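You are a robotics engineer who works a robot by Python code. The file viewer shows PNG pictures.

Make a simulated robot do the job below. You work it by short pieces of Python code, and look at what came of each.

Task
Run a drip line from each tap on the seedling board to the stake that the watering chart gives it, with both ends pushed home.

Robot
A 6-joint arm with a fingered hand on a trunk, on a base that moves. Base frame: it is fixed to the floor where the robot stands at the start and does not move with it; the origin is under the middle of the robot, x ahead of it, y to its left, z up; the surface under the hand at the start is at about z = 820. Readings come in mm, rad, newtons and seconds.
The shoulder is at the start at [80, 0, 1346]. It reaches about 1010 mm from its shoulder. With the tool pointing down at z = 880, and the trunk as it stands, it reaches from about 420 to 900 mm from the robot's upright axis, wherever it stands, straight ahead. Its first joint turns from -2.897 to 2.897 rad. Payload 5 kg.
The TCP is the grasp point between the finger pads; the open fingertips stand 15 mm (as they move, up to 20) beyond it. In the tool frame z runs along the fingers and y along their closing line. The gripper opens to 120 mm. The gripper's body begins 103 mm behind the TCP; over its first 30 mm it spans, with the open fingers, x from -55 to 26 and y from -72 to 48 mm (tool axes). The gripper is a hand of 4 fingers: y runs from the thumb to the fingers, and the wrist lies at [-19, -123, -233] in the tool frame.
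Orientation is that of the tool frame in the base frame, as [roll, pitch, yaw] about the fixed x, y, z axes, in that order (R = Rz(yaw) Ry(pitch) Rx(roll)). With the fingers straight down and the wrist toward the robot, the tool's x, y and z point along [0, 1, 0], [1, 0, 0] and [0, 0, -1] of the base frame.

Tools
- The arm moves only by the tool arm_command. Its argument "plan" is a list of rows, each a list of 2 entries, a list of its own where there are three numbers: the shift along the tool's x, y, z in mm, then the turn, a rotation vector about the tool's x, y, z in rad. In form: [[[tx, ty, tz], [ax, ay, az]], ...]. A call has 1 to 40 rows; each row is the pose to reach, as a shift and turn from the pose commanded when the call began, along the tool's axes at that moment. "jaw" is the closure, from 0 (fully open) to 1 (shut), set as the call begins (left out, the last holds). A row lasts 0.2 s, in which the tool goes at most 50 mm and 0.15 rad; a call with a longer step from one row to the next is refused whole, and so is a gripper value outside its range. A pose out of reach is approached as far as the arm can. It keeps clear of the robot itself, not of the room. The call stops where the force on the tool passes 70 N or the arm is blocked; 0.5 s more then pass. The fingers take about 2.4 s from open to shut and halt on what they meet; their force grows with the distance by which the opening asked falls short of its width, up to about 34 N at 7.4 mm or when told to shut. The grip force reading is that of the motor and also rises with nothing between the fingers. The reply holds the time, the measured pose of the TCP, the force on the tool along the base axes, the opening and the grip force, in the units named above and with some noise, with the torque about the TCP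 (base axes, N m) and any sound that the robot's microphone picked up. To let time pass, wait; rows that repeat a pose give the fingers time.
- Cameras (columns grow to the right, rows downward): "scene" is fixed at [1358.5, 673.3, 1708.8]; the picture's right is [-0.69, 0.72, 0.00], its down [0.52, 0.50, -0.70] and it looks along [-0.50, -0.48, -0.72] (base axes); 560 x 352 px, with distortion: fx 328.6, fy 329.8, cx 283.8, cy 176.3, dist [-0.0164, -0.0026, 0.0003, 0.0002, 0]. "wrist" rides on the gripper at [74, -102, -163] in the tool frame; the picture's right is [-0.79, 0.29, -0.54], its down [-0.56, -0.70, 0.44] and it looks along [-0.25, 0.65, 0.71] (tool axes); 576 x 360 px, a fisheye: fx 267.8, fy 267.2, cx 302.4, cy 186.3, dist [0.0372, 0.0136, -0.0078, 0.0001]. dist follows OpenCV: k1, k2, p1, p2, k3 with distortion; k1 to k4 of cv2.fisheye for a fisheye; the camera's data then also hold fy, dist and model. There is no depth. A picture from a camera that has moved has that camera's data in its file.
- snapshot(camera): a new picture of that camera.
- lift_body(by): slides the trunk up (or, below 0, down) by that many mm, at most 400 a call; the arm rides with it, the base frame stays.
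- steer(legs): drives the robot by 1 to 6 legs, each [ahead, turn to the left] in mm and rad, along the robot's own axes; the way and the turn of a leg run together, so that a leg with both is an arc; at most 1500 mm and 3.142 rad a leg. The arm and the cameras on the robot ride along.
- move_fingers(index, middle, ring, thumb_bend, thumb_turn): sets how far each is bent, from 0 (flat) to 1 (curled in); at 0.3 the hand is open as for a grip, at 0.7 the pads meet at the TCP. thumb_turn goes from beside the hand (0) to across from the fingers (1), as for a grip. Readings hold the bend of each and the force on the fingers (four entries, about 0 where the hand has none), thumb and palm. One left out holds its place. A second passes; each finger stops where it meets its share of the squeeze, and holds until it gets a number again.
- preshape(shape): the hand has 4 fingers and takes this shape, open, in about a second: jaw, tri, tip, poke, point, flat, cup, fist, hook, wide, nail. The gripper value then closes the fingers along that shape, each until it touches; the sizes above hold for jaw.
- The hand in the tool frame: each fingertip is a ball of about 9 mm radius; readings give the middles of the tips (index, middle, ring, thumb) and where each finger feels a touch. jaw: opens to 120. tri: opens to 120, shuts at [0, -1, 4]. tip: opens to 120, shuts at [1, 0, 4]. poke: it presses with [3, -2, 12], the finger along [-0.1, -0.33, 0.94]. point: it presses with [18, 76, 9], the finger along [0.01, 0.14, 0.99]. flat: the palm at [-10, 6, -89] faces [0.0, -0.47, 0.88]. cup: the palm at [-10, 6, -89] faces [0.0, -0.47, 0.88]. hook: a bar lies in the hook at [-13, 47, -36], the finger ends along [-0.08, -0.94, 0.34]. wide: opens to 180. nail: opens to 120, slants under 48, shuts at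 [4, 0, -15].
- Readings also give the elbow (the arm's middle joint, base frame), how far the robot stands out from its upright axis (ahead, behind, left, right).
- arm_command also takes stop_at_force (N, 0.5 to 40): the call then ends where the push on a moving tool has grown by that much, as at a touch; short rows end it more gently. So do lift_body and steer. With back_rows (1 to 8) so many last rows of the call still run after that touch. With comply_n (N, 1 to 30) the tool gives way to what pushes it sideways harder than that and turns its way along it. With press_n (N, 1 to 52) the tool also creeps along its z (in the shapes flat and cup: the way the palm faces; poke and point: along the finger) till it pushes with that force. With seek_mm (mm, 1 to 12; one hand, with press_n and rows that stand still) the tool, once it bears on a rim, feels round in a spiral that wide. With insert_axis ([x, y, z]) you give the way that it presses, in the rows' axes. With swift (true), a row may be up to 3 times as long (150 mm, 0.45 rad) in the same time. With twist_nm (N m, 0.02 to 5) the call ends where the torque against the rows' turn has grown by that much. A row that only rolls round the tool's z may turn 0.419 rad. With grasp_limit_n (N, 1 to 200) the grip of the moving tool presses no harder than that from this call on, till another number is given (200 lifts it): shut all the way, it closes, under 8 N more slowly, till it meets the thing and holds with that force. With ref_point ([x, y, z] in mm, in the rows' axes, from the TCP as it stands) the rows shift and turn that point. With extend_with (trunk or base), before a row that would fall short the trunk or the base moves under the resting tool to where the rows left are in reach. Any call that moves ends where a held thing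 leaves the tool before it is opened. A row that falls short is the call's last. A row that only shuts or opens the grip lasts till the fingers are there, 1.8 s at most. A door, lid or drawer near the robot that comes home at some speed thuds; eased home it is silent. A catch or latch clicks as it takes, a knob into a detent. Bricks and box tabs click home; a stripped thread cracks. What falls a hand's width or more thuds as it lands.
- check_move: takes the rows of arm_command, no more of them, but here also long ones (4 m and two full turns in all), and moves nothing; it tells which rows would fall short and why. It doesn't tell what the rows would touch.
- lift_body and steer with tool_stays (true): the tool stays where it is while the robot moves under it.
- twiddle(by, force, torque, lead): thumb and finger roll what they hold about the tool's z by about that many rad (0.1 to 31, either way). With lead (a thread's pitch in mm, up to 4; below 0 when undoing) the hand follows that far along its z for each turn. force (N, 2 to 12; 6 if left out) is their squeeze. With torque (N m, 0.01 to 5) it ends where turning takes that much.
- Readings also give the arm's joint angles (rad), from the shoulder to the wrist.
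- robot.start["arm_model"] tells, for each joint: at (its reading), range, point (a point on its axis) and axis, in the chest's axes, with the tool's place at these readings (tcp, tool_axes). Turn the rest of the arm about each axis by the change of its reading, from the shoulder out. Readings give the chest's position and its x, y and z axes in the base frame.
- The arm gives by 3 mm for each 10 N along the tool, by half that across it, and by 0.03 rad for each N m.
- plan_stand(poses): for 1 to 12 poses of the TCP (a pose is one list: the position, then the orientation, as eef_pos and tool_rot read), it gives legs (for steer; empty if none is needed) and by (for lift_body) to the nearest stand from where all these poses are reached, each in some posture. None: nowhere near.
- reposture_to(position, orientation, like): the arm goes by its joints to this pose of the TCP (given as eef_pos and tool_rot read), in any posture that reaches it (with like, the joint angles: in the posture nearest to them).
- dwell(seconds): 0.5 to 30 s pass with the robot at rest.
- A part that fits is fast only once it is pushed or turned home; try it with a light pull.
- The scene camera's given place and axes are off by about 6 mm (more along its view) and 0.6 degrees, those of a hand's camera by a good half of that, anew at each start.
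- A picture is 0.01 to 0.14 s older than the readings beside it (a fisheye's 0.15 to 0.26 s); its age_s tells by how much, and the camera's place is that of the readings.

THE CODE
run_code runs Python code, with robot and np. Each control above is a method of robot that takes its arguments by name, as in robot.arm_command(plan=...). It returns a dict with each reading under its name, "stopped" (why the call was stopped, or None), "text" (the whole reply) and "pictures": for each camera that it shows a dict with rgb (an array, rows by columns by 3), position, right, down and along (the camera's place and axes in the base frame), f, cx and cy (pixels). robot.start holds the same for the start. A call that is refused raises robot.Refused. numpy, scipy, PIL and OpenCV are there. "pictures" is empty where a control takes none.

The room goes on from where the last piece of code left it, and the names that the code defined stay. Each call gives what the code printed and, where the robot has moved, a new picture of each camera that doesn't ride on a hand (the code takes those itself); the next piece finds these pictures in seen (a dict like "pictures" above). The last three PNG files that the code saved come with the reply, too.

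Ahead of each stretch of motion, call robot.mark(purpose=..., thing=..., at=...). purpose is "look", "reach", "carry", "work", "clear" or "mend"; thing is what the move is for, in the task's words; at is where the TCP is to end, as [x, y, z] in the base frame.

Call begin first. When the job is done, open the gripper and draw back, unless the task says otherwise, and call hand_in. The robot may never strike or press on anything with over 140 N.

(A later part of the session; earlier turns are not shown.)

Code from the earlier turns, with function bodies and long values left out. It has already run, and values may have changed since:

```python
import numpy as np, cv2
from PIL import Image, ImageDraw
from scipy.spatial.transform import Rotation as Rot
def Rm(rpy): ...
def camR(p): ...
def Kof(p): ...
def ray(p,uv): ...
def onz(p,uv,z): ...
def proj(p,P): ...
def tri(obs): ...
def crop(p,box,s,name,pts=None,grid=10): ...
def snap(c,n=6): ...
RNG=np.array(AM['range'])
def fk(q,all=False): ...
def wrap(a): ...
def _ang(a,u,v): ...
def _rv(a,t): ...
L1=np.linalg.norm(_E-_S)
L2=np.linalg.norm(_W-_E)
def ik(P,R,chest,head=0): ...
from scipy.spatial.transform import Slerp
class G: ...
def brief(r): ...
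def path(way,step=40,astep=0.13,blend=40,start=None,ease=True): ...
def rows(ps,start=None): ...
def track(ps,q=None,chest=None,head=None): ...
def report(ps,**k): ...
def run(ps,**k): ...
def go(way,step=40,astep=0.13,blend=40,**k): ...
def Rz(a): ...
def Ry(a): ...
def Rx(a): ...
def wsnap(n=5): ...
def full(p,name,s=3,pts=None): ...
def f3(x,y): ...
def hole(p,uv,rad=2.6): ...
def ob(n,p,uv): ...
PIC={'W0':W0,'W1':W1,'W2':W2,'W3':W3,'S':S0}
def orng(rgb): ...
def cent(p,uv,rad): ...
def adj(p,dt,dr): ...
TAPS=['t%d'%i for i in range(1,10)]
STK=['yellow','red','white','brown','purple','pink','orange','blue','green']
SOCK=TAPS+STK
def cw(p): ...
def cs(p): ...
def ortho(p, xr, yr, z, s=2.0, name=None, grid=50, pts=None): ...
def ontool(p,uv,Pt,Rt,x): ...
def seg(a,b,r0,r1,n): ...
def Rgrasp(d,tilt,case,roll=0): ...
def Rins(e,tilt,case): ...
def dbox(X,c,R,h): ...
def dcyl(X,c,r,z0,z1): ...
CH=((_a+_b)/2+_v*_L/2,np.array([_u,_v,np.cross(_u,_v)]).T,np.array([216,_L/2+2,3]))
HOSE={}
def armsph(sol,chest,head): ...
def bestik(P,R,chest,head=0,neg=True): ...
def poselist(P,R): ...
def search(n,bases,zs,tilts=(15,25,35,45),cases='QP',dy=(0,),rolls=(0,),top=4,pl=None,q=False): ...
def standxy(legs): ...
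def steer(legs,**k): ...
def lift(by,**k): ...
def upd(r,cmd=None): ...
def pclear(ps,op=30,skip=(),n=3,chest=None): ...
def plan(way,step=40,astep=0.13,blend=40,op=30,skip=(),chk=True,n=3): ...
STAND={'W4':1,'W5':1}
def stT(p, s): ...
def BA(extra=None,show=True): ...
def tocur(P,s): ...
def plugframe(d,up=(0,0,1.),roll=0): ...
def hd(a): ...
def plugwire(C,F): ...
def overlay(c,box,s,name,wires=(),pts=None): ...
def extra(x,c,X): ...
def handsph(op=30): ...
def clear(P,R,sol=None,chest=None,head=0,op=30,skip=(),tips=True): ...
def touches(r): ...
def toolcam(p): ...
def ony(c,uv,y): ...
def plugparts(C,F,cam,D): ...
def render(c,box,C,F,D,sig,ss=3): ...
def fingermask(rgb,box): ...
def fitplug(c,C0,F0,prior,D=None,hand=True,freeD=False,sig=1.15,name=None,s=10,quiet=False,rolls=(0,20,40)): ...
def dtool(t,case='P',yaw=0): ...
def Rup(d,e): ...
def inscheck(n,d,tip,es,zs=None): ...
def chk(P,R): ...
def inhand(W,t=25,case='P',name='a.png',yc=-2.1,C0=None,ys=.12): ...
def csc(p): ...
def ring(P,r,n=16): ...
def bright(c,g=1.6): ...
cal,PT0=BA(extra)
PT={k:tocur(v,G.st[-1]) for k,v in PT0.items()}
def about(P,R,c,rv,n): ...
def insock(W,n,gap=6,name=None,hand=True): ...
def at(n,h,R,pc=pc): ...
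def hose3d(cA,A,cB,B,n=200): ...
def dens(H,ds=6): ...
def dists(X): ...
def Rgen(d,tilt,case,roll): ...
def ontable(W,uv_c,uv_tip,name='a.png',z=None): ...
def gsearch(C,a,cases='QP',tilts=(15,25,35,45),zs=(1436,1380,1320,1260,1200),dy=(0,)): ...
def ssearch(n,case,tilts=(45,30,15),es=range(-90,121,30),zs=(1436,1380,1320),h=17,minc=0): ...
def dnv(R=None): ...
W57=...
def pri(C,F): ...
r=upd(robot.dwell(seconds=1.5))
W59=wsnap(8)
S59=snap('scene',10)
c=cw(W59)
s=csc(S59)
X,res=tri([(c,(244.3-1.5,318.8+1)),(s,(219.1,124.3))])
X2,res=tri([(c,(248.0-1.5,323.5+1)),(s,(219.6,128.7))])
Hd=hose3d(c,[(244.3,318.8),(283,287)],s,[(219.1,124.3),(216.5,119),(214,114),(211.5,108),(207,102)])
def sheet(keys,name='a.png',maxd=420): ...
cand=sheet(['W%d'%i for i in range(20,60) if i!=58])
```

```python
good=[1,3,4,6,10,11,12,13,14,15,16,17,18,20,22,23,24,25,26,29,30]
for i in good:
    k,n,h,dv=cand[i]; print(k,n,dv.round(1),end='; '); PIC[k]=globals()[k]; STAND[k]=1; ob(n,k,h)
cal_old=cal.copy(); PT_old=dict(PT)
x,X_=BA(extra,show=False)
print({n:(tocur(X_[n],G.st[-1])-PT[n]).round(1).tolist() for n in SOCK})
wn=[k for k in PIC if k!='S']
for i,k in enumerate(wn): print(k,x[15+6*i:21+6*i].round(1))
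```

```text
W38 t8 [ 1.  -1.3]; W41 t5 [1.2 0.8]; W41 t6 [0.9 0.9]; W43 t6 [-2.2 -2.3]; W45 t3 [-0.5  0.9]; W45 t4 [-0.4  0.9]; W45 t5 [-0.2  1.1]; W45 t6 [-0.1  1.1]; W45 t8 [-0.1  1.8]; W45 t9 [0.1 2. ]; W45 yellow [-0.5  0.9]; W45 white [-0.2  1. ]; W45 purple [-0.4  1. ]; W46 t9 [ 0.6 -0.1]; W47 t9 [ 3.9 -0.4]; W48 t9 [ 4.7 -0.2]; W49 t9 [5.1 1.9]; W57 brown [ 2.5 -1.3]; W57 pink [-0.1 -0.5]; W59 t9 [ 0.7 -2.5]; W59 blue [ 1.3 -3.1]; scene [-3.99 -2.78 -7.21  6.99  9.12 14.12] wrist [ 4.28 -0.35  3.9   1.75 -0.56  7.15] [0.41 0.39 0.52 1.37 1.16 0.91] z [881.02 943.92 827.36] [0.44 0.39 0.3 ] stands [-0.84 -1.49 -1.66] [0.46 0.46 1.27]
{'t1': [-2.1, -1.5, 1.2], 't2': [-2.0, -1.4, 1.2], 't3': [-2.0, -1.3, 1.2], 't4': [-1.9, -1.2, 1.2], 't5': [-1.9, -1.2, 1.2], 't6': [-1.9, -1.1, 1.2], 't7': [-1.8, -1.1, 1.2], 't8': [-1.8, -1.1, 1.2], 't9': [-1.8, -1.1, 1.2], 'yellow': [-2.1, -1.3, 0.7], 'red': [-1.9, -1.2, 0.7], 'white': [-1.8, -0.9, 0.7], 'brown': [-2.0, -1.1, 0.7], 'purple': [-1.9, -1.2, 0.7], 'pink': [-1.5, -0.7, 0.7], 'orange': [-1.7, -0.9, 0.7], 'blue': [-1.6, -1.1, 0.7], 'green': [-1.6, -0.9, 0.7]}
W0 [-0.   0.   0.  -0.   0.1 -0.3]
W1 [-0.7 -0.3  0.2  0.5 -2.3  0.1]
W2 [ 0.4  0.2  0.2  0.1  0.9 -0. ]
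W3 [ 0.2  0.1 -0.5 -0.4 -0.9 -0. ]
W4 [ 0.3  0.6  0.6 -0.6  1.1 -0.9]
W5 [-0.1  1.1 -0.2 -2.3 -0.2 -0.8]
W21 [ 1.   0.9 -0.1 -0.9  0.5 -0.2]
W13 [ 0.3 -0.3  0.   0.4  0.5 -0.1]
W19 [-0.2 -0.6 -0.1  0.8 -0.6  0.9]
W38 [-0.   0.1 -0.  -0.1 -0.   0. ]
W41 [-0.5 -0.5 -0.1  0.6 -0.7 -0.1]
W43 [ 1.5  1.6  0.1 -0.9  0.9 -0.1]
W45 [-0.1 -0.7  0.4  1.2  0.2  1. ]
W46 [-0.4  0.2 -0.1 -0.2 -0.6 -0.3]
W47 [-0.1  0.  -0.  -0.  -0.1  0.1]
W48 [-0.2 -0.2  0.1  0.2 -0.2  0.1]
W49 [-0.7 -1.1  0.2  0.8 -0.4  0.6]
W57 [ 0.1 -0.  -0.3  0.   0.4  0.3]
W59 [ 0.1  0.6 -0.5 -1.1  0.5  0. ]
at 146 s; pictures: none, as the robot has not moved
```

```python
cal=x; PT0=X_
for n in X_: PT[n]=tocur(X_[n],G.st[-1])
c=cw(W59); s=csc(S59)
Xb,res=tri([(c,(244.3,318.8)),(s,(219.1,124.3))]);print('boot top',Xb,res)
Xc,res=tri([(c,(248.0,323.5)),(s,(219.6,128.7))]);print('centre',Xc,res)
Cd=np.array([736.5,-292,866.])
out=[]
for case in 'PQ':
  for t in (40,50,60,70,80,90):
    for e in range(-180,180,15):
      for ro in (-20,-10,0,10,20):
        R=_rv(hd(e),np.radians(ro))@Rins(e,t,case);P=Cd+[0,0,2]-R@np.array([4,-1.5,-11.])
        cl=clear(P,R,op=28,tips=False)[0]
        if cl[0]<-2: continue
        for z in (1200,1315,1400):
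            ch=np.r_[G.chest[:2],z];so=bestik(P,R,ch,G.head)
            if so is not None and so[1]>0.05 and so[0][3]>.3:
                A=armsph(so,ch,G.head);out.append((cl[0],case,t,e,ro,z,round(so[1],2),cl[1],int(min((v-A[:,3]).min() for v in dists(A[:,:3]).values()))))
out.sort(reverse=True)
for o in out[:40]: print(o)
```

```text
boot top [ 734.15 -291.71  886.76] [array([-0.05,  0.67]), array([-0.19, -0.03])]
centre [ 735.59 -290.92  864.98] [array([-0.02,  0.34]), array([-0.1 , -0.02])]
(6.7, 'Q', 70, 165, 20, 1315, np.float64(0.17), 'pots', 132)
(6.3, 'Q', 80, 165, 20, 1400, np.float64(0.34), 'pots', 144)
(6.3, 'Q', 80, 165, 20, 1315, np.float64(0.09), 'pots', 103)
(6.2, 'Q', 80, -180, 20, 1400, np.float64(0.33), 'pots', 151)
(6.2, 'Q', 80, -180, 20, 1315, np.float64(0.06), 'pots', 111)
(6.1, 'Q', 80, -180, 10, 1315, np.float64(0.08), 'pots', 116)
(6.1, 'Q', 80, -180, 0, 1315, np.float64(0.13), 'pots', 116)
(5.7, 'Q', 90, 165, 20, 1400, np.float64(0.32), 'pots', 130)
(5.7, 'Q', 90, 165, 20, 1315, np.float64(0.11), 'pots', 89)
(5.7, 'P', 90, -15, -20, 1400, np.float64(0.32), 'pots', 130)
(5.7, 'P', 90, -15, -20, 1315, np.float64(0.11), 'pots', 89)
(5.3, 'Q', 90, -180, 20, 1400, np.float64(0.27), 'pots', 135)
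(5.3, 'Q', 90, -180, 20, 1315, np.float64(0.06), 'pots', 93)
(5.3, 'P', 90, 0, -20, 1400, np.float64(0.27), 'pots', 135)
(5.3, 'P', 90, 0, -20, 1315, np.float64(0.06), 'pots', 93)
(5.2, 'P', 80, -15, -20, 1400, np.float64(0.36), 'pots', 119)
(5.2, 'P', 80, -15, -20, 1315, np.float64(0.16), 'pots', 84)
(4.3, 'Q', 90, -180, 10, 1400, np.float64(0.28), 'pots', 131)
(4.3, 'Q', 90, -180, 10, 1315, np.float64(0.06), 'pots', 91)
(4.3, 'Q', 80, 120, 20, 1400, np.float64(0.41), 'pots', 123)
(4.3, 'Q', 80, 120, 20, 1315, np.float64(0.2), 'pots', 84)
(4.3, 'P', 90, 0, -10, 1400, np.float64(0.28), 'pots', 131)
(4.3, 'P', 90, 0, -10, 1315, np.float64(0.06), 'pots', 91)
(3.8, 'Q', 70, 165, 10, 1315, np.float64(0.21), 'pots', 125)
(3.7, 'P', 80, 0, -20, 1400, np.float64(0.3), 'pots', 121)
(3.7, 'P', 80, 0, -20, 1315, np.float64(0.1), 'pots', 85)
(2.8, 'Q', 90, 120, 20, 1400, np.float64(0.44), 'pots', 120)
(2.8, 'Q', 90, 120, 20, 1315, np.float64(0.23), 'pots', 83)
(2.8, 'Q', 90, 120, 10, 1400, np.float64(0.51), 'pots', 108)
(2.8, 'Q', 90, 120, 10, 1315, np.float64(0.31), 'pots', 78)
(2.8, 'Q', 90, 120, 10, 1200, np.float64(0.07), 'pots', 34)
(2.8, 'P', 90, -60, -10, 1400, np.float64(0.51), 'pots', 108)
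(2.8, 'P', 90, -60, -10, 1315, np.float64(0.31), 'pots', 78)
(2.8, 'P', 90, -60, -10, 1200, np.float64(0.07), 'pots', 34)
(2.8, 'P', 90, -60, -20, 1400, np.float64(0.44), 'pots', 120)
(2.8, 'P', 90, -60, -20, 1315, np.float64(0.23), 'pots', 83)
(2.8, 'P', 70, -15, -20, 1400, np.float64(0.44), 'pots', 112)
(2.8, 'P', 70, -15, -20, 1315, np.float64(0.24), 'pots', 84)
(2.7, 'P', 70, -45, -20, 1400, np.float64(0.54), 'pots', 111)
(2.7, 'P', 70, -45, -20, 1315, np.float64(0.33), 'pots', 82)
at 146 s; pictures: none, as the robot has not moved
```

```python
c=cw(W59)
wires=[]
def circ(P,r,n=40): a=np.linspace(0,2*np.pi,n); X=np.c_[P[0]+r*np.cos(a),P[1]+r*np.sin(a),np.full(n,P[2])]; return np.stack([X[:-1],X[1:]],1)
for n in STK: wires.append(circ(np.r_[PT[n][:2]+[8,0],892],35))
overlay(c,(200,240,480,360),6,'a.png',wires)
overlay(csc(S59),(185,75,285,165),12,'b.png',wires)
overlay(cw(W57),(180,270,480,360),5,'c.png',wires)
```

```text
at 146 s; pictures: a.png, b.png, c.png
```

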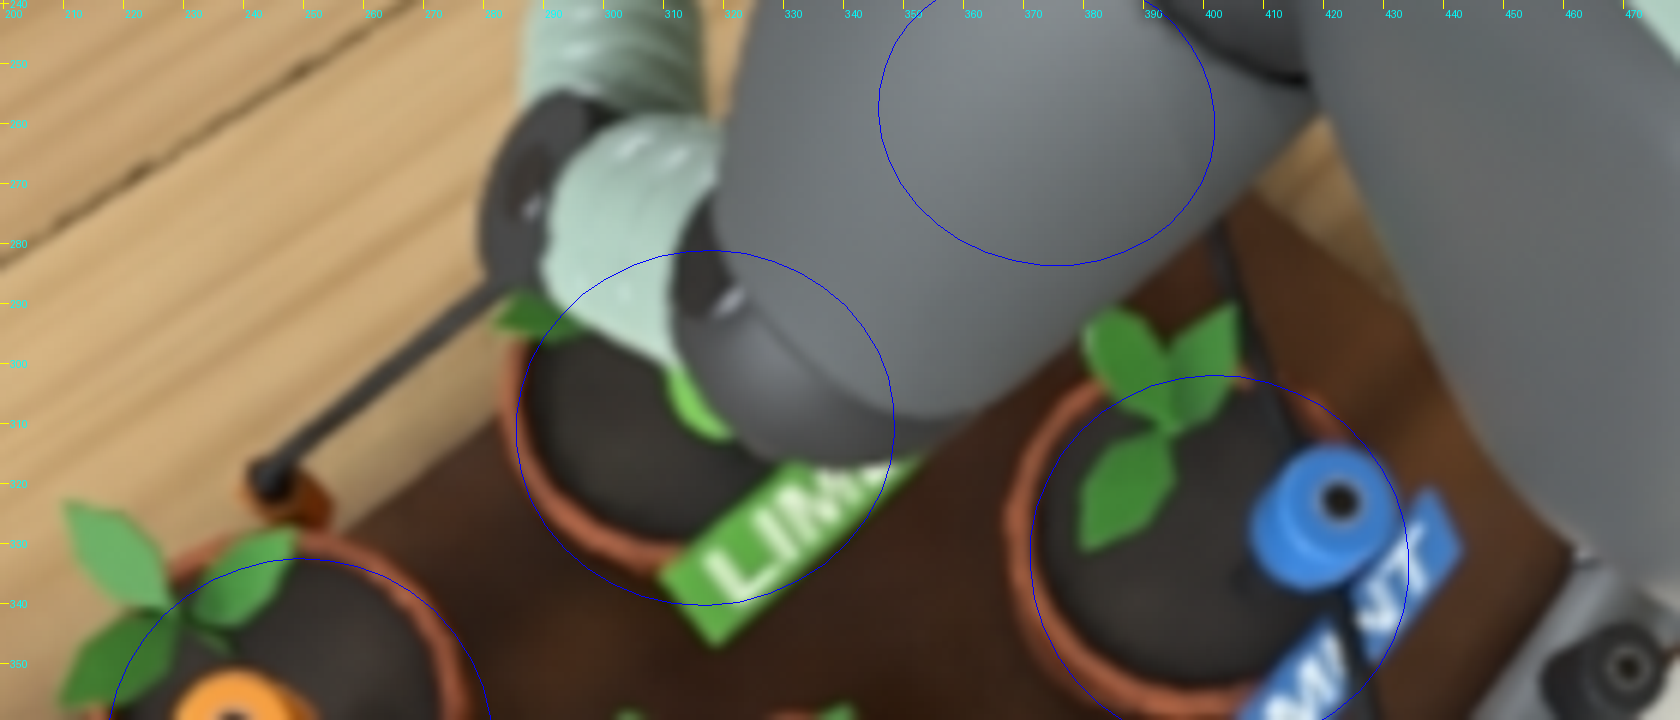

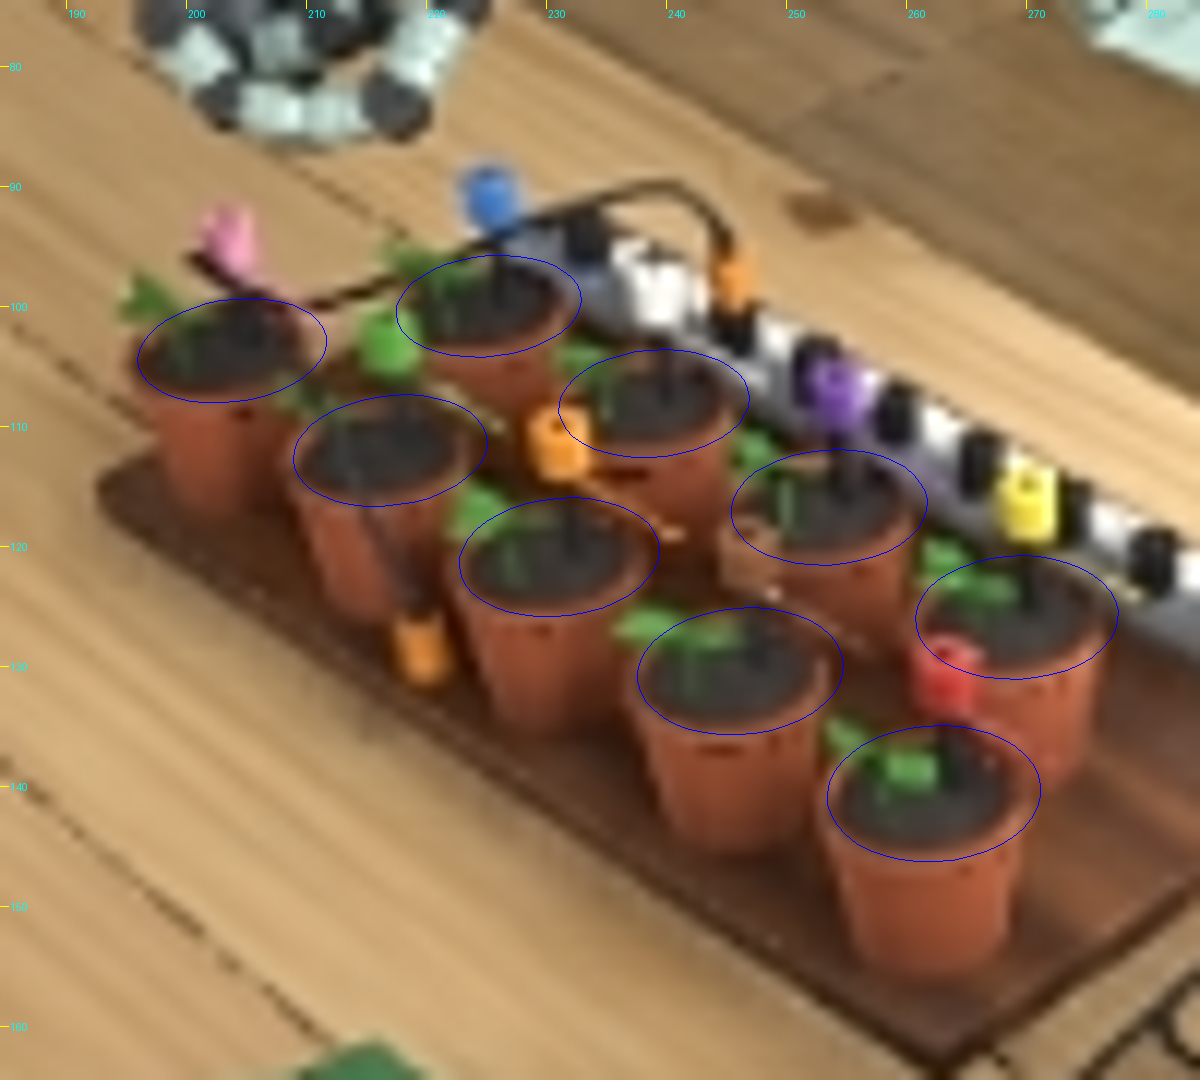

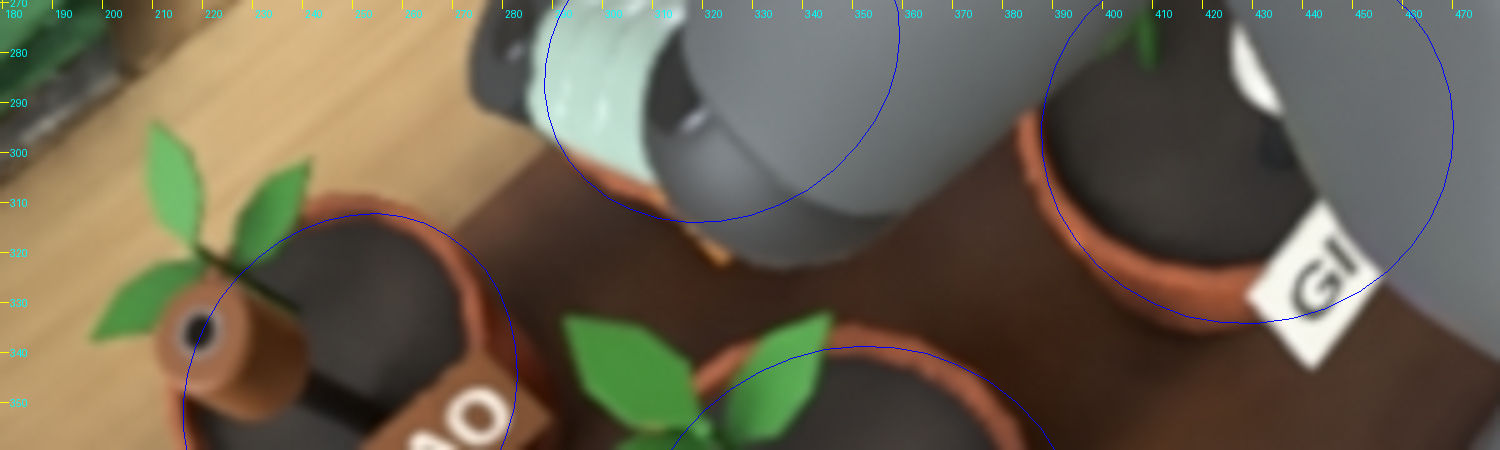

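```python
ZT=820.5
def dists(X):
    D={}
    D['table']=dbox(X,np.array([780,-140,410.]),Rz(-2.8),np.array([385,735,410.]))
    D['chart']=np.minimum(dbox(X,*CH),np.minimum(dbox(X,np.array([715,185,880.]),np.eye(3),np.array([45,4,100.])),dbox(X,np.array([725,440,880.]),np.eye(3),np.array([45,4,100.]))))
    o=PT['t5']-np.array([525.5,-265.8,881.])
    D['board']=np.minimum(dbox(X,o+[604,-267,828.],np.eye(3),np.array([131,235,8.])),dbox(X,o+[525.5,-262,850.],np.eye(3),np.array([13,228,16.])))
    D['shirt']=dbox(X,np.array([965,-55,832.]),np.eye(3),np.array([105,128,16.]))
    D['pots']=np.min([dcyl(X,PT[n]+[13,0,0],34.5,830,892) for n in STK],0)
    D['leaf']=np.min([dcyl(X,PT[n]+[30,0,0],20,905,925) for n in STK],0)
    D['labels']=np.min([dbox(X,PT[n]+[-24,0,-47],np.eye(3),np.array([7,28,9.])) for n in STK],0)
    for n in STK: D[n]=dcyl(X,PT[n],10,890,PT[n][2])
    for n in TAPS: D[n]=dcyl(X,PT[n],9,850,PT[n][2])
    for n in FILLED: D[n]=np.minimum(D[n],np.minimum(dcyl(X,PT[n],7.7,850,PT[n][2]+22),dcyl(X,PT[n],4.5,850,PT[n][2]+31)))
    for n,H in HOSE.items(): D['h_'+n]=np.sqrt(((X[:,None]-H[None])**2).sum(2)).min(1)-2.5
    return D
FILLED={'t7'}
Cd=np.array([735.3,-291.2,866.])
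HOSE={'D':dens(np.array([[733,-297,890.],[726,-320,907],[719,-347,925],[705,-400,935]]),3)}
out=[]
for case in 'PQ':
  for t in (60,70,80,90):
    for e in range(-180,180,10):
      for ro in (-20,-10,0,10,20):
        R=_rv(hd(e),np.radians(ro))@Rins(e,t,case);P=Cd+[0,0,3]-R@np.array([4,-1.5,-11.])
        cl=clear(P,R,op=24,tips=False,skip=('leaf',))[0]
        if cl[0]<-3: continue
        for z in (1315,1400):
            ch=np.r_[G.chest[:2],z];so=bestik(P,R,ch,G.head)
            if so is not None and so[1]>0.05 and so[0][3]>.3:
                A=armsph(so,ch,G.head);out.append((cl[0],case,t,e,ro,z,round(float(so[1]),2),cl[1],round(float(so[0][3]),2)))
out.sort(reverse=True)
for o in out[:30]: print(o)
```

```text
(2.7, 'P', 80, -50, -20, 1400, 0.46, 'pots', 1.31)
(2.7, 'P', 80, -50, -20, 1315, 0.25, 'pots', 1.46)
(2.5, 'Q', 90, 130, 20, 1400, 0.41, 'h_D', 1.15)
(2.5, 'Q', 90, 130, 20, 1315, 0.2, 'h_D', 1.32)
(2.5, 'P', 90, -50, -20, 1400, 0.41, 'h_D', 1.15)
(2.5, 'P', 90, -50, -20, 1315, 0.2, 'h_D', 1.32)
(2.5, 'P', 70, -40, -20, 1400, 0.53, 'pots', 1.43)
(2.5, 'P', 70, -40, -20, 1315, 0.31, 'pots', 1.59)
(2.0, 'P', 70, -50, -10, 1400, 0.64, 'pots', 1.51)
(2.0, 'P', 70, -50, -10, 1315, 0.42, 'pots', 1.67)
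(1.7, 'P', 70, -50, -20, 1400, 0.55, 'pots', 1.44)
(1.7, 'P', 70, -50, -20, 1315, 0.33, 'pots', 1.59)
(1.3, 'Q', 70, 170, 20, 1315, 0.17, 'h_D', 0.47)
(1.2, 'Q', 80, 170, 0, 1315, 0.11, 'h_D', 0.73)
(1.0, 'Q', 70, -180, 20, 1315, 0.19, 'pots', 0.34)
(0.9, 'P', 80, -50, -10, 1400, 0.54, 'pots', 1.39)
(0.9, 'P', 80, -50, -10, 1315, 0.33, 'pots', 1.55)
(0.8, 'Q', 80, 120, 20, 1400, 0.41, 'pots', 1.02)
(0.8, 'Q', 80, 120, 20, 1315, 0.19, 'pots', 1.21)
(0.8, 'Q', 80, 120, 10, 1400, 0.46, 'pots', 1.15)
(0.8, 'Q', 80, 120, 10, 1315, 0.26, 'pots', 1.33)
(0.6, 'P', 80, -40, -20, 1400, 0.44, 'h_D', 1.29)
(0.6, 'P', 80, -40, -20, 1315, 0.23, 'h_D', 1.45)
(0.5, 'Q', 80, -180, 20, 1400, 0.32, 'pots', 0.56)
(0.5, 'Q', 80, -180, 10, 1315, 0.07, 'pots', 0.74)
(0.5, 'Q', 80, -180, 0, 1315, 0.12, 'pots', 0.51)
(-0.2, 'Q', 90, 120, 10, 1400, 0.51, 'pots', 1.31)
(-0.2, 'Q', 90, 120, 10, 1315, 0.3, 'pots', 1.47)
(-0.2, 'P', 90, -60, -10, 1400, 0.51, 'pots', 1.31)
(-0.2, 'P', 90, -60, -10, 1315, 0.3, 'pots', 1.47)
at 146 s; pictures: none, as the robot has not moved
```

```python
pcs=np.array([4,-1.5,-11.])
Rg=_rv(hd(-50),np.radians(-13))@Rins(-50,78,'P');Pg=Cd+[0,0,3]-Rg@pcs
robot.mark(purpose='mend',thing='drip line from tap 7: pinch the dangling plug',at=Pg.round().tolist())
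lift(110)
ps=plan([(Pg+[6,4,110],Rg),(Pg+[4,3,55],Rg)],op=26,skip=('leaf',),astep=.14)
if ps:
    r=run(ps,jaw=1-25/120)
    W60=wsnap(8); S60=snap('scene',6)
    c=cw(W60); overlay(c,(220,170,380,330),7,'a.png',[plugwire(Cd,plugframe([0,0,-1.],up=(1,0,0)))]); full(W60,'b.png',2)
```

```text
t 148.3 stop None P [701.7, -360.0, 1125.0] F [0.4, -0.3, 0.6] T [0.01, -0.01, 0.02] w 0.1 gf 17.8 ff [0.0, 0.1, 0.0, 0.0, 0.1, 0.0] q [0.489, 0.325, 0.0, 2.147, 0.143, -1.583, 0.834]
[57.2, -163.2, 1424.9]
rows 17 margin 0.34 maxdq 0.14 elbow zmin 1052 qend [ 0.29  0.49  0.    1.45  0.25 -1.54 -1.02]
  clear [(19.9, 'h_D', 'hand', 16), (32.4, 'pots', 'hand', 16), (33.2, 'orange', 'hand', 16)]
t 152.3 stop None P [743.6, -293.7, 913.9] F [0.1, 0.0, -0.9] T [0.02, 0.01, -0.02] w 24.9 gf 0.1 ff [0.0, 0.0, 0.1, 0.1, 0.1, 0.0] q [0.295, 0.489, 0.0, 1.442, 0.255, -1.539, -1.026]
    ["joints allow a turn about the tool's z of: [2.967, -1.222]"]
at 152 s; pictures: scene, a.png, b.png
```

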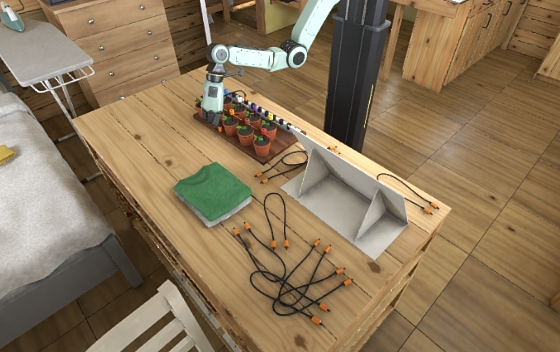

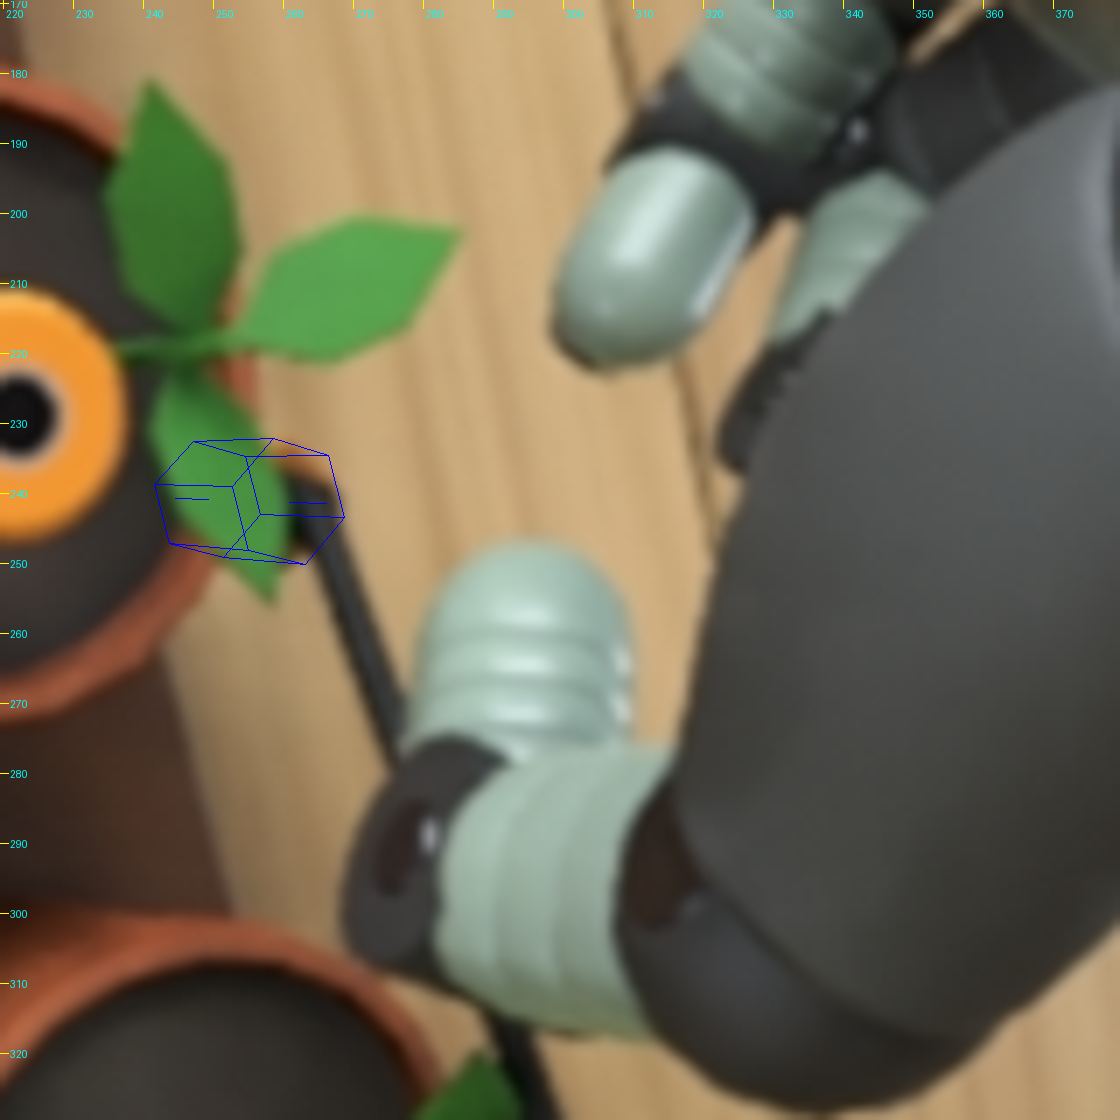

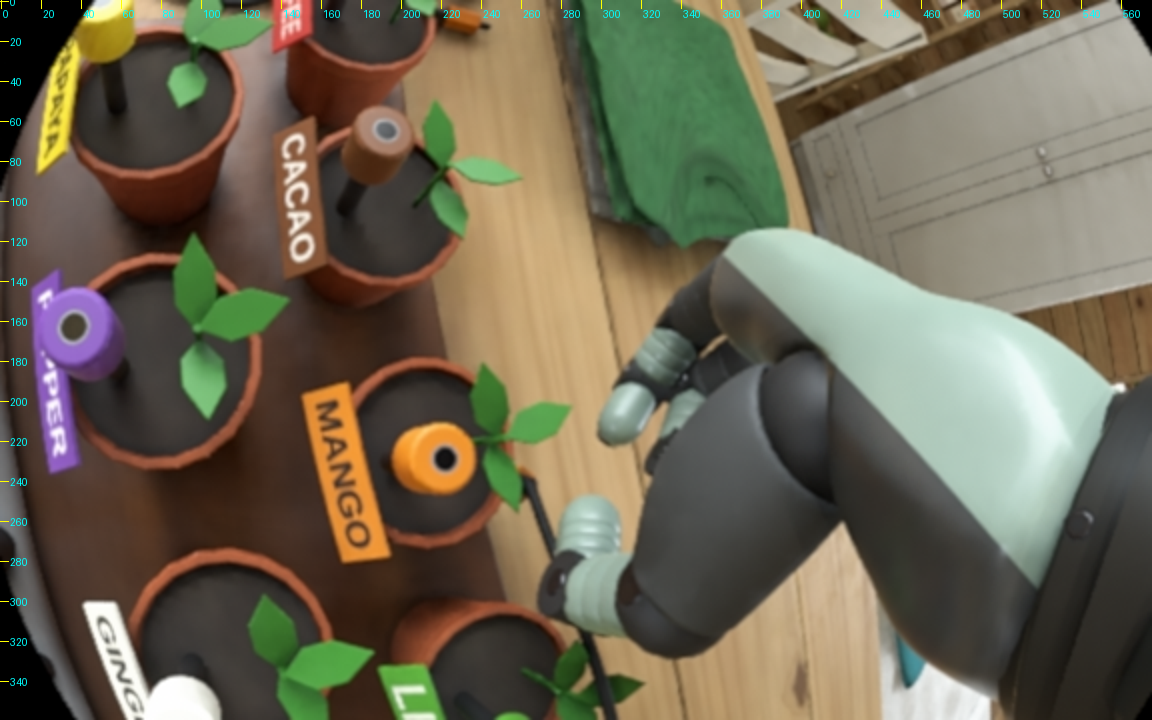

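```python
c=cw(W60);c9=cw(W59);s=csc(S59)
Xb,res=tri([(c9,(244.3,318.8)),(c,(263.5,241.0)),(s,(219.1,124.3))]);print(Xb,res)
hose3d(c9,[(244.3,318.8),(257,308),(270,297.5),(283,287)],c,[(263.5,241),(270,258),(277,275),(290,316),(297,338),(303,358)])
for n in ('orange','brown','purple'): u=proj(c,PT[n]);print(n,u,hole(W60,u,4.5)-u)
```

```text
[ 733.84 -291.24  886.32] [array([-0.12,  1.21]), array([1.35, 0.91]), array([-0.04,  0.07])]
[244.3 318.8] []
[257. 308.] [(np.float64(1.3), [739.0, -312.0, 879.0])]
[270.  297.5] [(np.float64(2.3), [736.0, -331.0, 890.0])]
[283. 287.] [(np.float64(2.8), [734.0, -350.0, 895.0])]
orange [222.77 226.8 ] [0.03 2.04]
brown [192.91  63.75] [0.98 1.69]
purple [ 37.42 161.65] [-2.23 -0.52]
at 152 s; pictures: none, as the robot has not moved
```

```python
Cd=np.array([734.2,-291.2,867.]); Pg=Cd+[0,0,3]+1.5*hd(40)-Rg@pcs
HOSE={'D':dens(np.array([[734,-297,887.],[735,-320,888],[734,-350,895],[722,-400,905]]),3)}
off=G.cP-G.P; print(off)
ps=plan([(Pg+[3,2,22],Rg),(Pg,Rg)],step=8,blend=8,op=25,skip=('leaf',))
r=run(ps,stop_at_force=3); touches(r)
W61=wsnap(8); c=cw(W61)
overlay(c,(240,170,360,300),8,'a.png',[plugwire(Cd,plugframe([0,0,-1.],up=(1,0,0)))]); print(G.P-Pg)
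```

```text
[-0.91  0.25  0.09]
rows 8 margin 0.47 maxdq 0.02 elbow zmin 1076 qend [ 0.3   0.45  0.    1.34  0.25 -1.41 -1.06]
  clear [(-0.7, 'h_D', 'hand', 5), (2.0, 'pots', 'hand', 6), (16.0, 'orange', 'hand', 7)]
t 155.2 stop None P [740.6, -294.2, 862.0] F [0.7, 0.5, 0.2] T [0.0, 0.07, -0.01] w 25.3 gf 0.0 ff [0.1, 0.0, 0.1, 0.0, 1.1, 0.0] q [0.3, 0.456, 0.0, 1.339, 0.26, -1.407, -1.065]
    ['touch: [-, -, -, [-5.9, -55.7, -20.5]]', "joints allow a turn about the tool's z of: [2.618, -1.047]"]
[1.86 1.28 2.01]
at 155 s; pictures: scene, a.png
```

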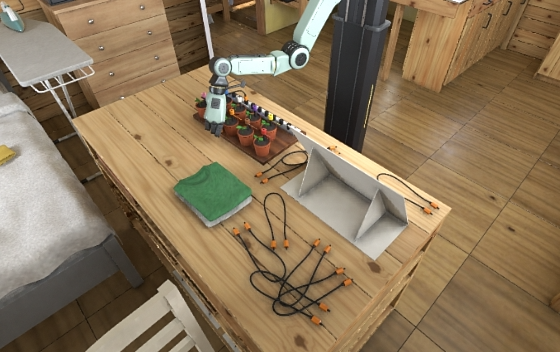

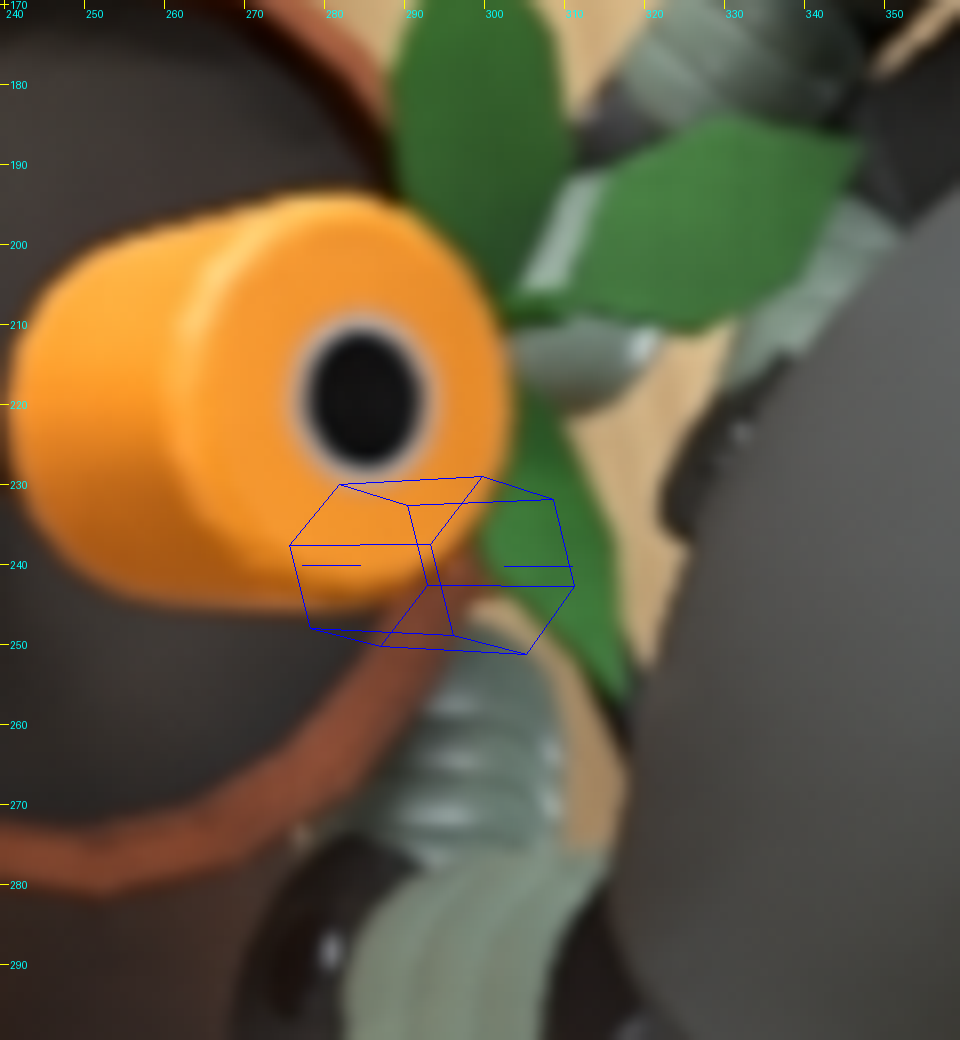

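```python
S61=snap('scene',12); s=csc(S61)
H=handsph(25); X=H[:,:3]@G.R.T+G.P
overlay(s,(200,100,245,145),24,'a.png',[plugwire(Cd,plugframe([0,0,-1.],up=(1,0,0)))],pts=X[[0,12]])
crop(bright(W61),(280,200,340,290),12,'b.png')
print(G.P+G.R@np.array([-5.9,-55.7,-20.5]))
```

```text
[ 703.47 -327.21  895.01]
at 156 s; pictures: a.png, b.png
```

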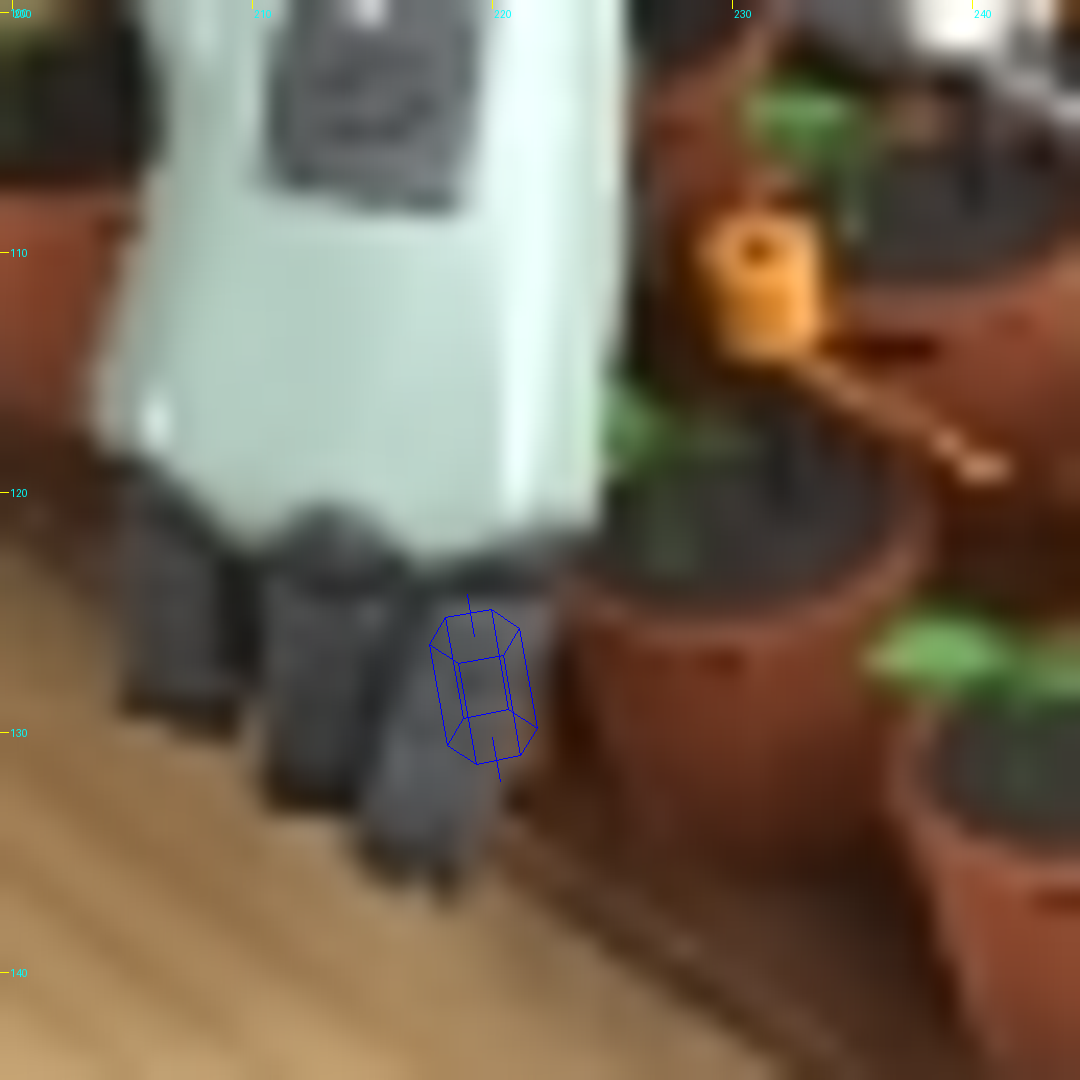

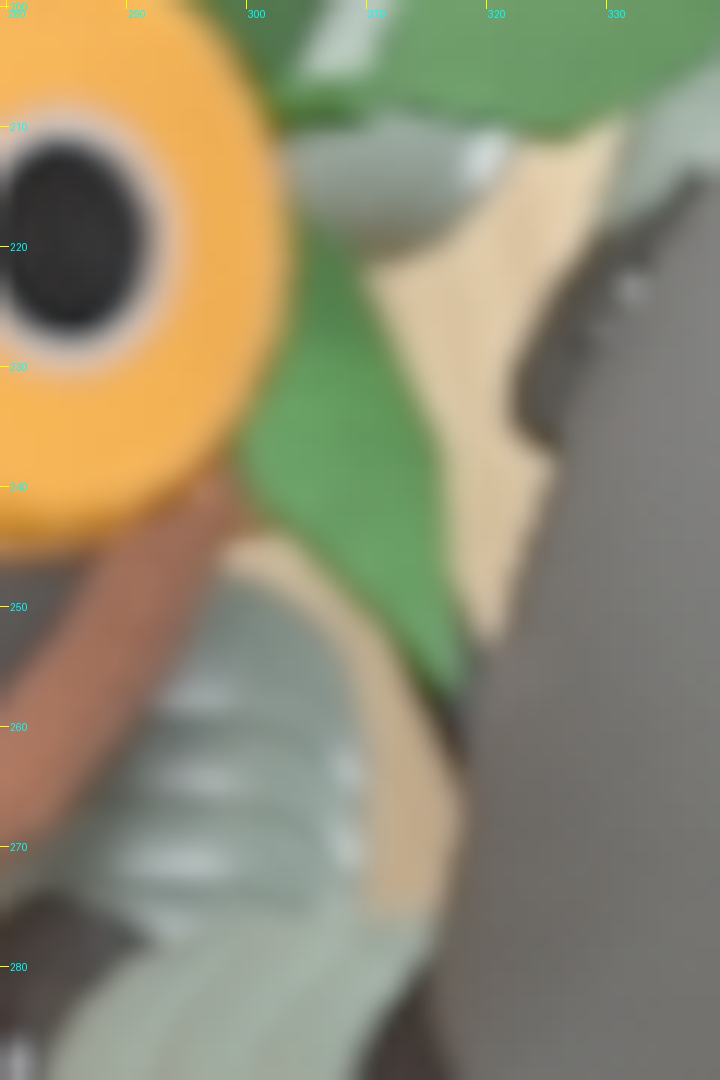

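```python
r=run([(G.cP+[-1,0,-1.5],G.cR)]*2,jaw=1,grasp_limit_n=7); touches(r); print(r['fingertips'])
if r['grip_width']>3:
    ps=plan([(G.cP+[8,2,12],G.cR),(G.cP+[22,-12,50],G.cR)],step=10,blend=8,op=14,skip=('leaf','h_D'))
    r=run(ps); touches(r)
W62=wsnap(8); crop(W62,(240,170,360,300),8,'a.png')
```

```text
t 157.0 stop None P [739.2, -297.2, 859.5] F [0.1, 0.5, 0.1] T [0.0, 0.0, -0.02] w 11.8 gf 3.6 ff [0.9, 0.1, 0.0, 0.1, 0.9, 0.0] q [0.302, 0.454, 0.0, 1.337, 0.26, -1.405, -1.068]
    ['touch: [[5.9, 5.4, -13.1], -, -, [2.5, -8.5, -16.4]]', "joints allow a turn about the tool's z of: [2.618, -1.047]"]
[[5.8, 14.4, -13.0], [-12.0, -3.7, -55.1], [-32.7, -7.8, -64.4], [3.4, -17.9, -16.3]]
rows 7 margin 0.51 maxdq 0.02 elbow zmin 1077 qend [ 0.31  0.54  0.    1.35  0.26 -1.5  -1.05]
  clear [(1.6, 'pots', 'hand', 0), (17.4, 'orange', 'hand', 0), (29.8, 'board', 'hand', 0)]
t 158.8 stop None P [762.1, -307.7, 910.1] F [-0.9, -0.4, -0.1] T [0.01, -0.03, -0.01] w 7.1 gf 6.6 ff [5.5, 0.0, 0.1, 0.0, 5.3, 0.0] q [0.311, 0.539, 0.0, 1.344, 0.262, -1.496, -1.052]
    ['touch: [[5.0, 5.6, -13.2], -, -, [2.7, -6.9, -17.1]]', "joints allow a turn about the tool's z of: [2.793, -1.047]"]
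at 159 s; pictures: scene, a.png
```

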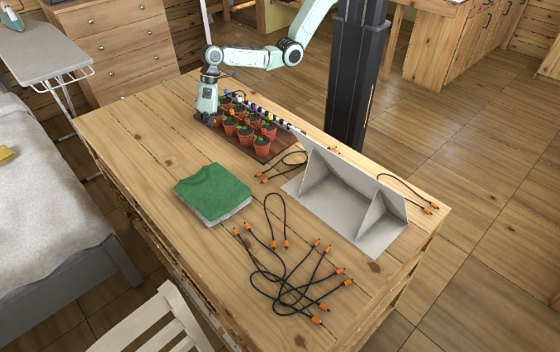

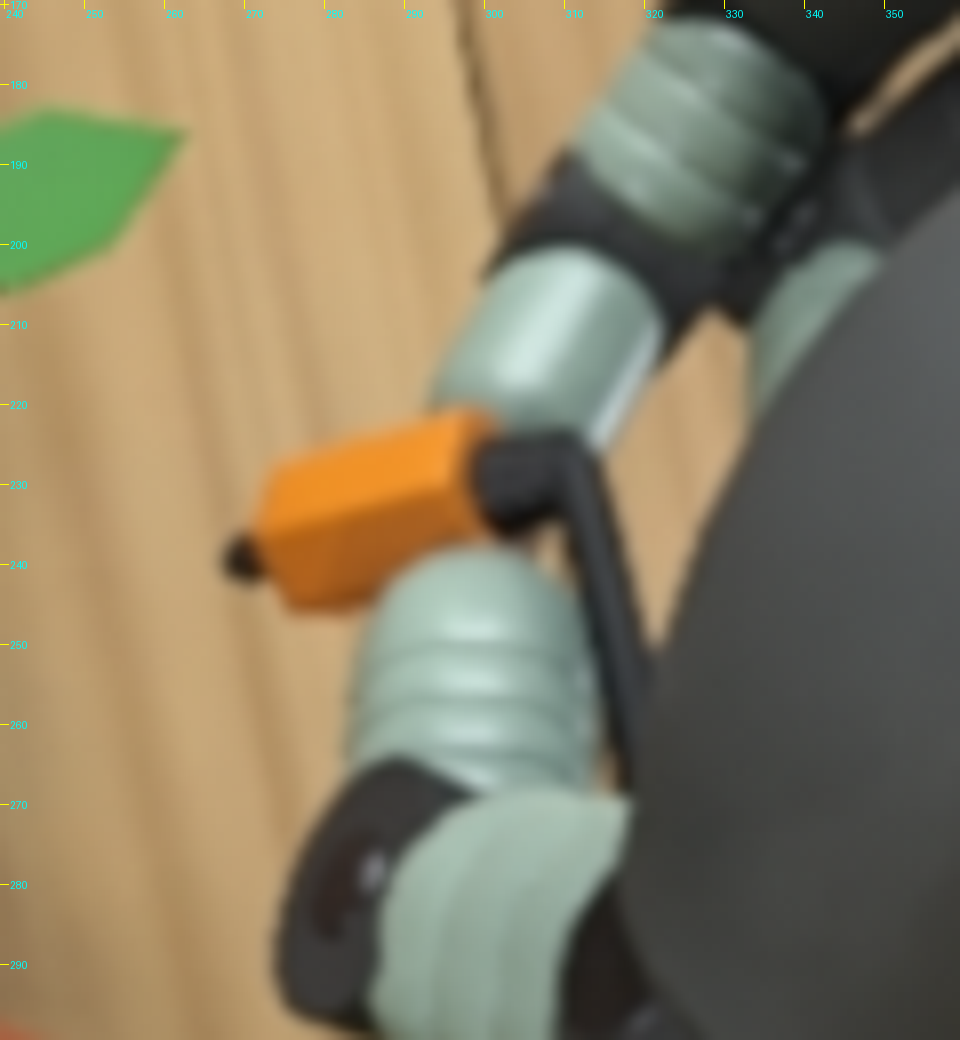

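```python
def touchmid(r):
    t=r['touch']; return (np.array(t[0])+np.array(t[3]))/2
print(G.r['touch'])
def inhand2(W,d0,s0=0,mid=None,name='a.png',sd=1.0,hand=False):
    tc=toolcam(W); d0=np.array(d0,float);d0/=np.linalg.norm(d0)
    def pri(C,F):
        d=F[:,0]; v=mid-C; v=v-d*(v@d); return v/np.array([sd*2,sd*.6,sd*2])
    C,F,cost=fitplug(tc,mid-d0*s0,plugframe(d0,up=(0,1.,0)),pri,hand=hand,name=name,quiet=True,sig=1.2,rolls=(0,30),s=7)
    d=F[:,0];tip=C+d*20.5
    print('cost %.3f'%cost,'C',C,'d',d,'tilt %.1f yaw %.1f'%(np.degrees(np.arctan2(d[2],d[0])),np.degrees(np.arcsin(d[1]))),'tip',tip,'pinch along %.1f'%((mid-C)@d),'off',(mid-C)-d*((mid-C)@d))
    return C,d,tip
C,d,tip=inhand2(W62,[.3,-.25,.92],-7,np.array([3.85,-.65,-15.1]))
```

```text
[[5.0, 5.6, -13.2], None, None, [2.7, -6.9, -17.1]]
cost 0.086 C [10.83 -1.98 -9.77] d [ 0.36 -0.13  0.93] tilt 69.0 yaw -7.4 tip [18.11 -4.62  9.21] pinch along -7.6 off [-4.29  0.35  1.69]
at 159 s; pictures: a.png
```

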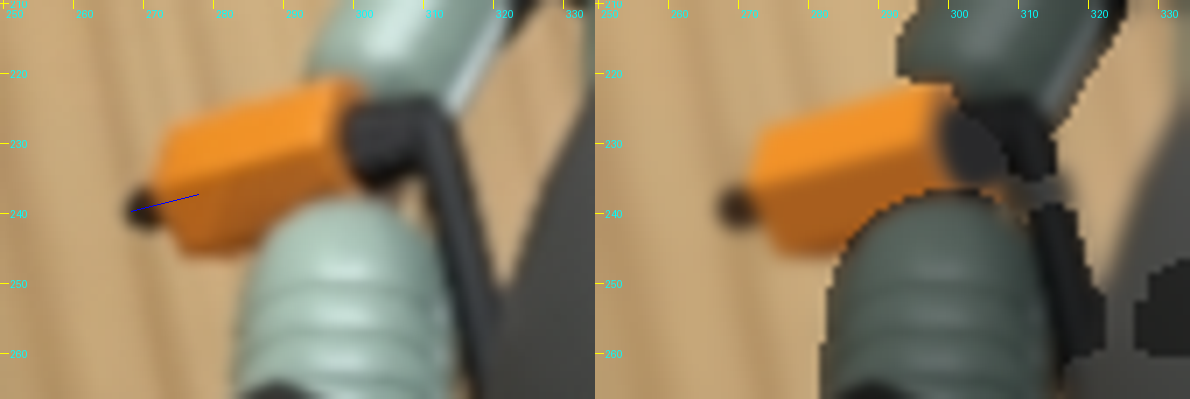

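```python
HOSE={}
R=Rup(d,-35);P=PT['orange']+[0,0,16]-R@tip
sl=Slerp([0,1],Rot.from_matrix([G.cR,R]))
way=[((772,-390,950),sl(.2).as_matrix()),((735,-515,1000),sl(.5).as_matrix()),((635,-525,1060),R),((620,-420,1110),R),(P+[-12,-30,105],R),(P+[0,0,40],R),(P,R)]
ps=plan(way,step=28,blend=35,op=12,skip=('orange',))
if ps:
    robot.mark(purpose='carry',thing='drip line from tap 7, to the orange stake',at=P.round().tolist())
    r=run(ps,grasp_limit_n=10); touches(r)
    W63=wsnap(8); S63=snap('scene',8)
    crop(W63,(200,170,360,300),8,'a.png'); crop(S63,(170,50,300,170),10,'b.png')
```

```text
rows 27 margin 0.18 maxdq 0.10 elbow zmin 1032 qend [ 0.38  0.19  0.    1.95  0.45 -1.41 -1.01]
  clear [(13.3, 'leaf', 'hand', 0), (36.0, 'green', 'hand', 0), (41.4, 'pots', 'hand', 0)]
t 164.7 stop None P [693.6, -277.2, 976.5] F [0.4, 0.1, 0.4] T [0.0, 0.0, 0.01] w 5.7 gf 10.5 ff [8.8, 0.0, 0.0, 0.1, 8.6, 0.0] q [0.379, 0.192, 0.0, 1.943, 0.447, -1.4, -1.002]
    ['touch: [[5.4, 5.9, -12.4], -, -, [2.6, -8.0, -14.6]]', "joints allow a turn about the tool's z of: [2.618, -1.047]"]
at 165 s; pictures: scene, a.png, b.png
```

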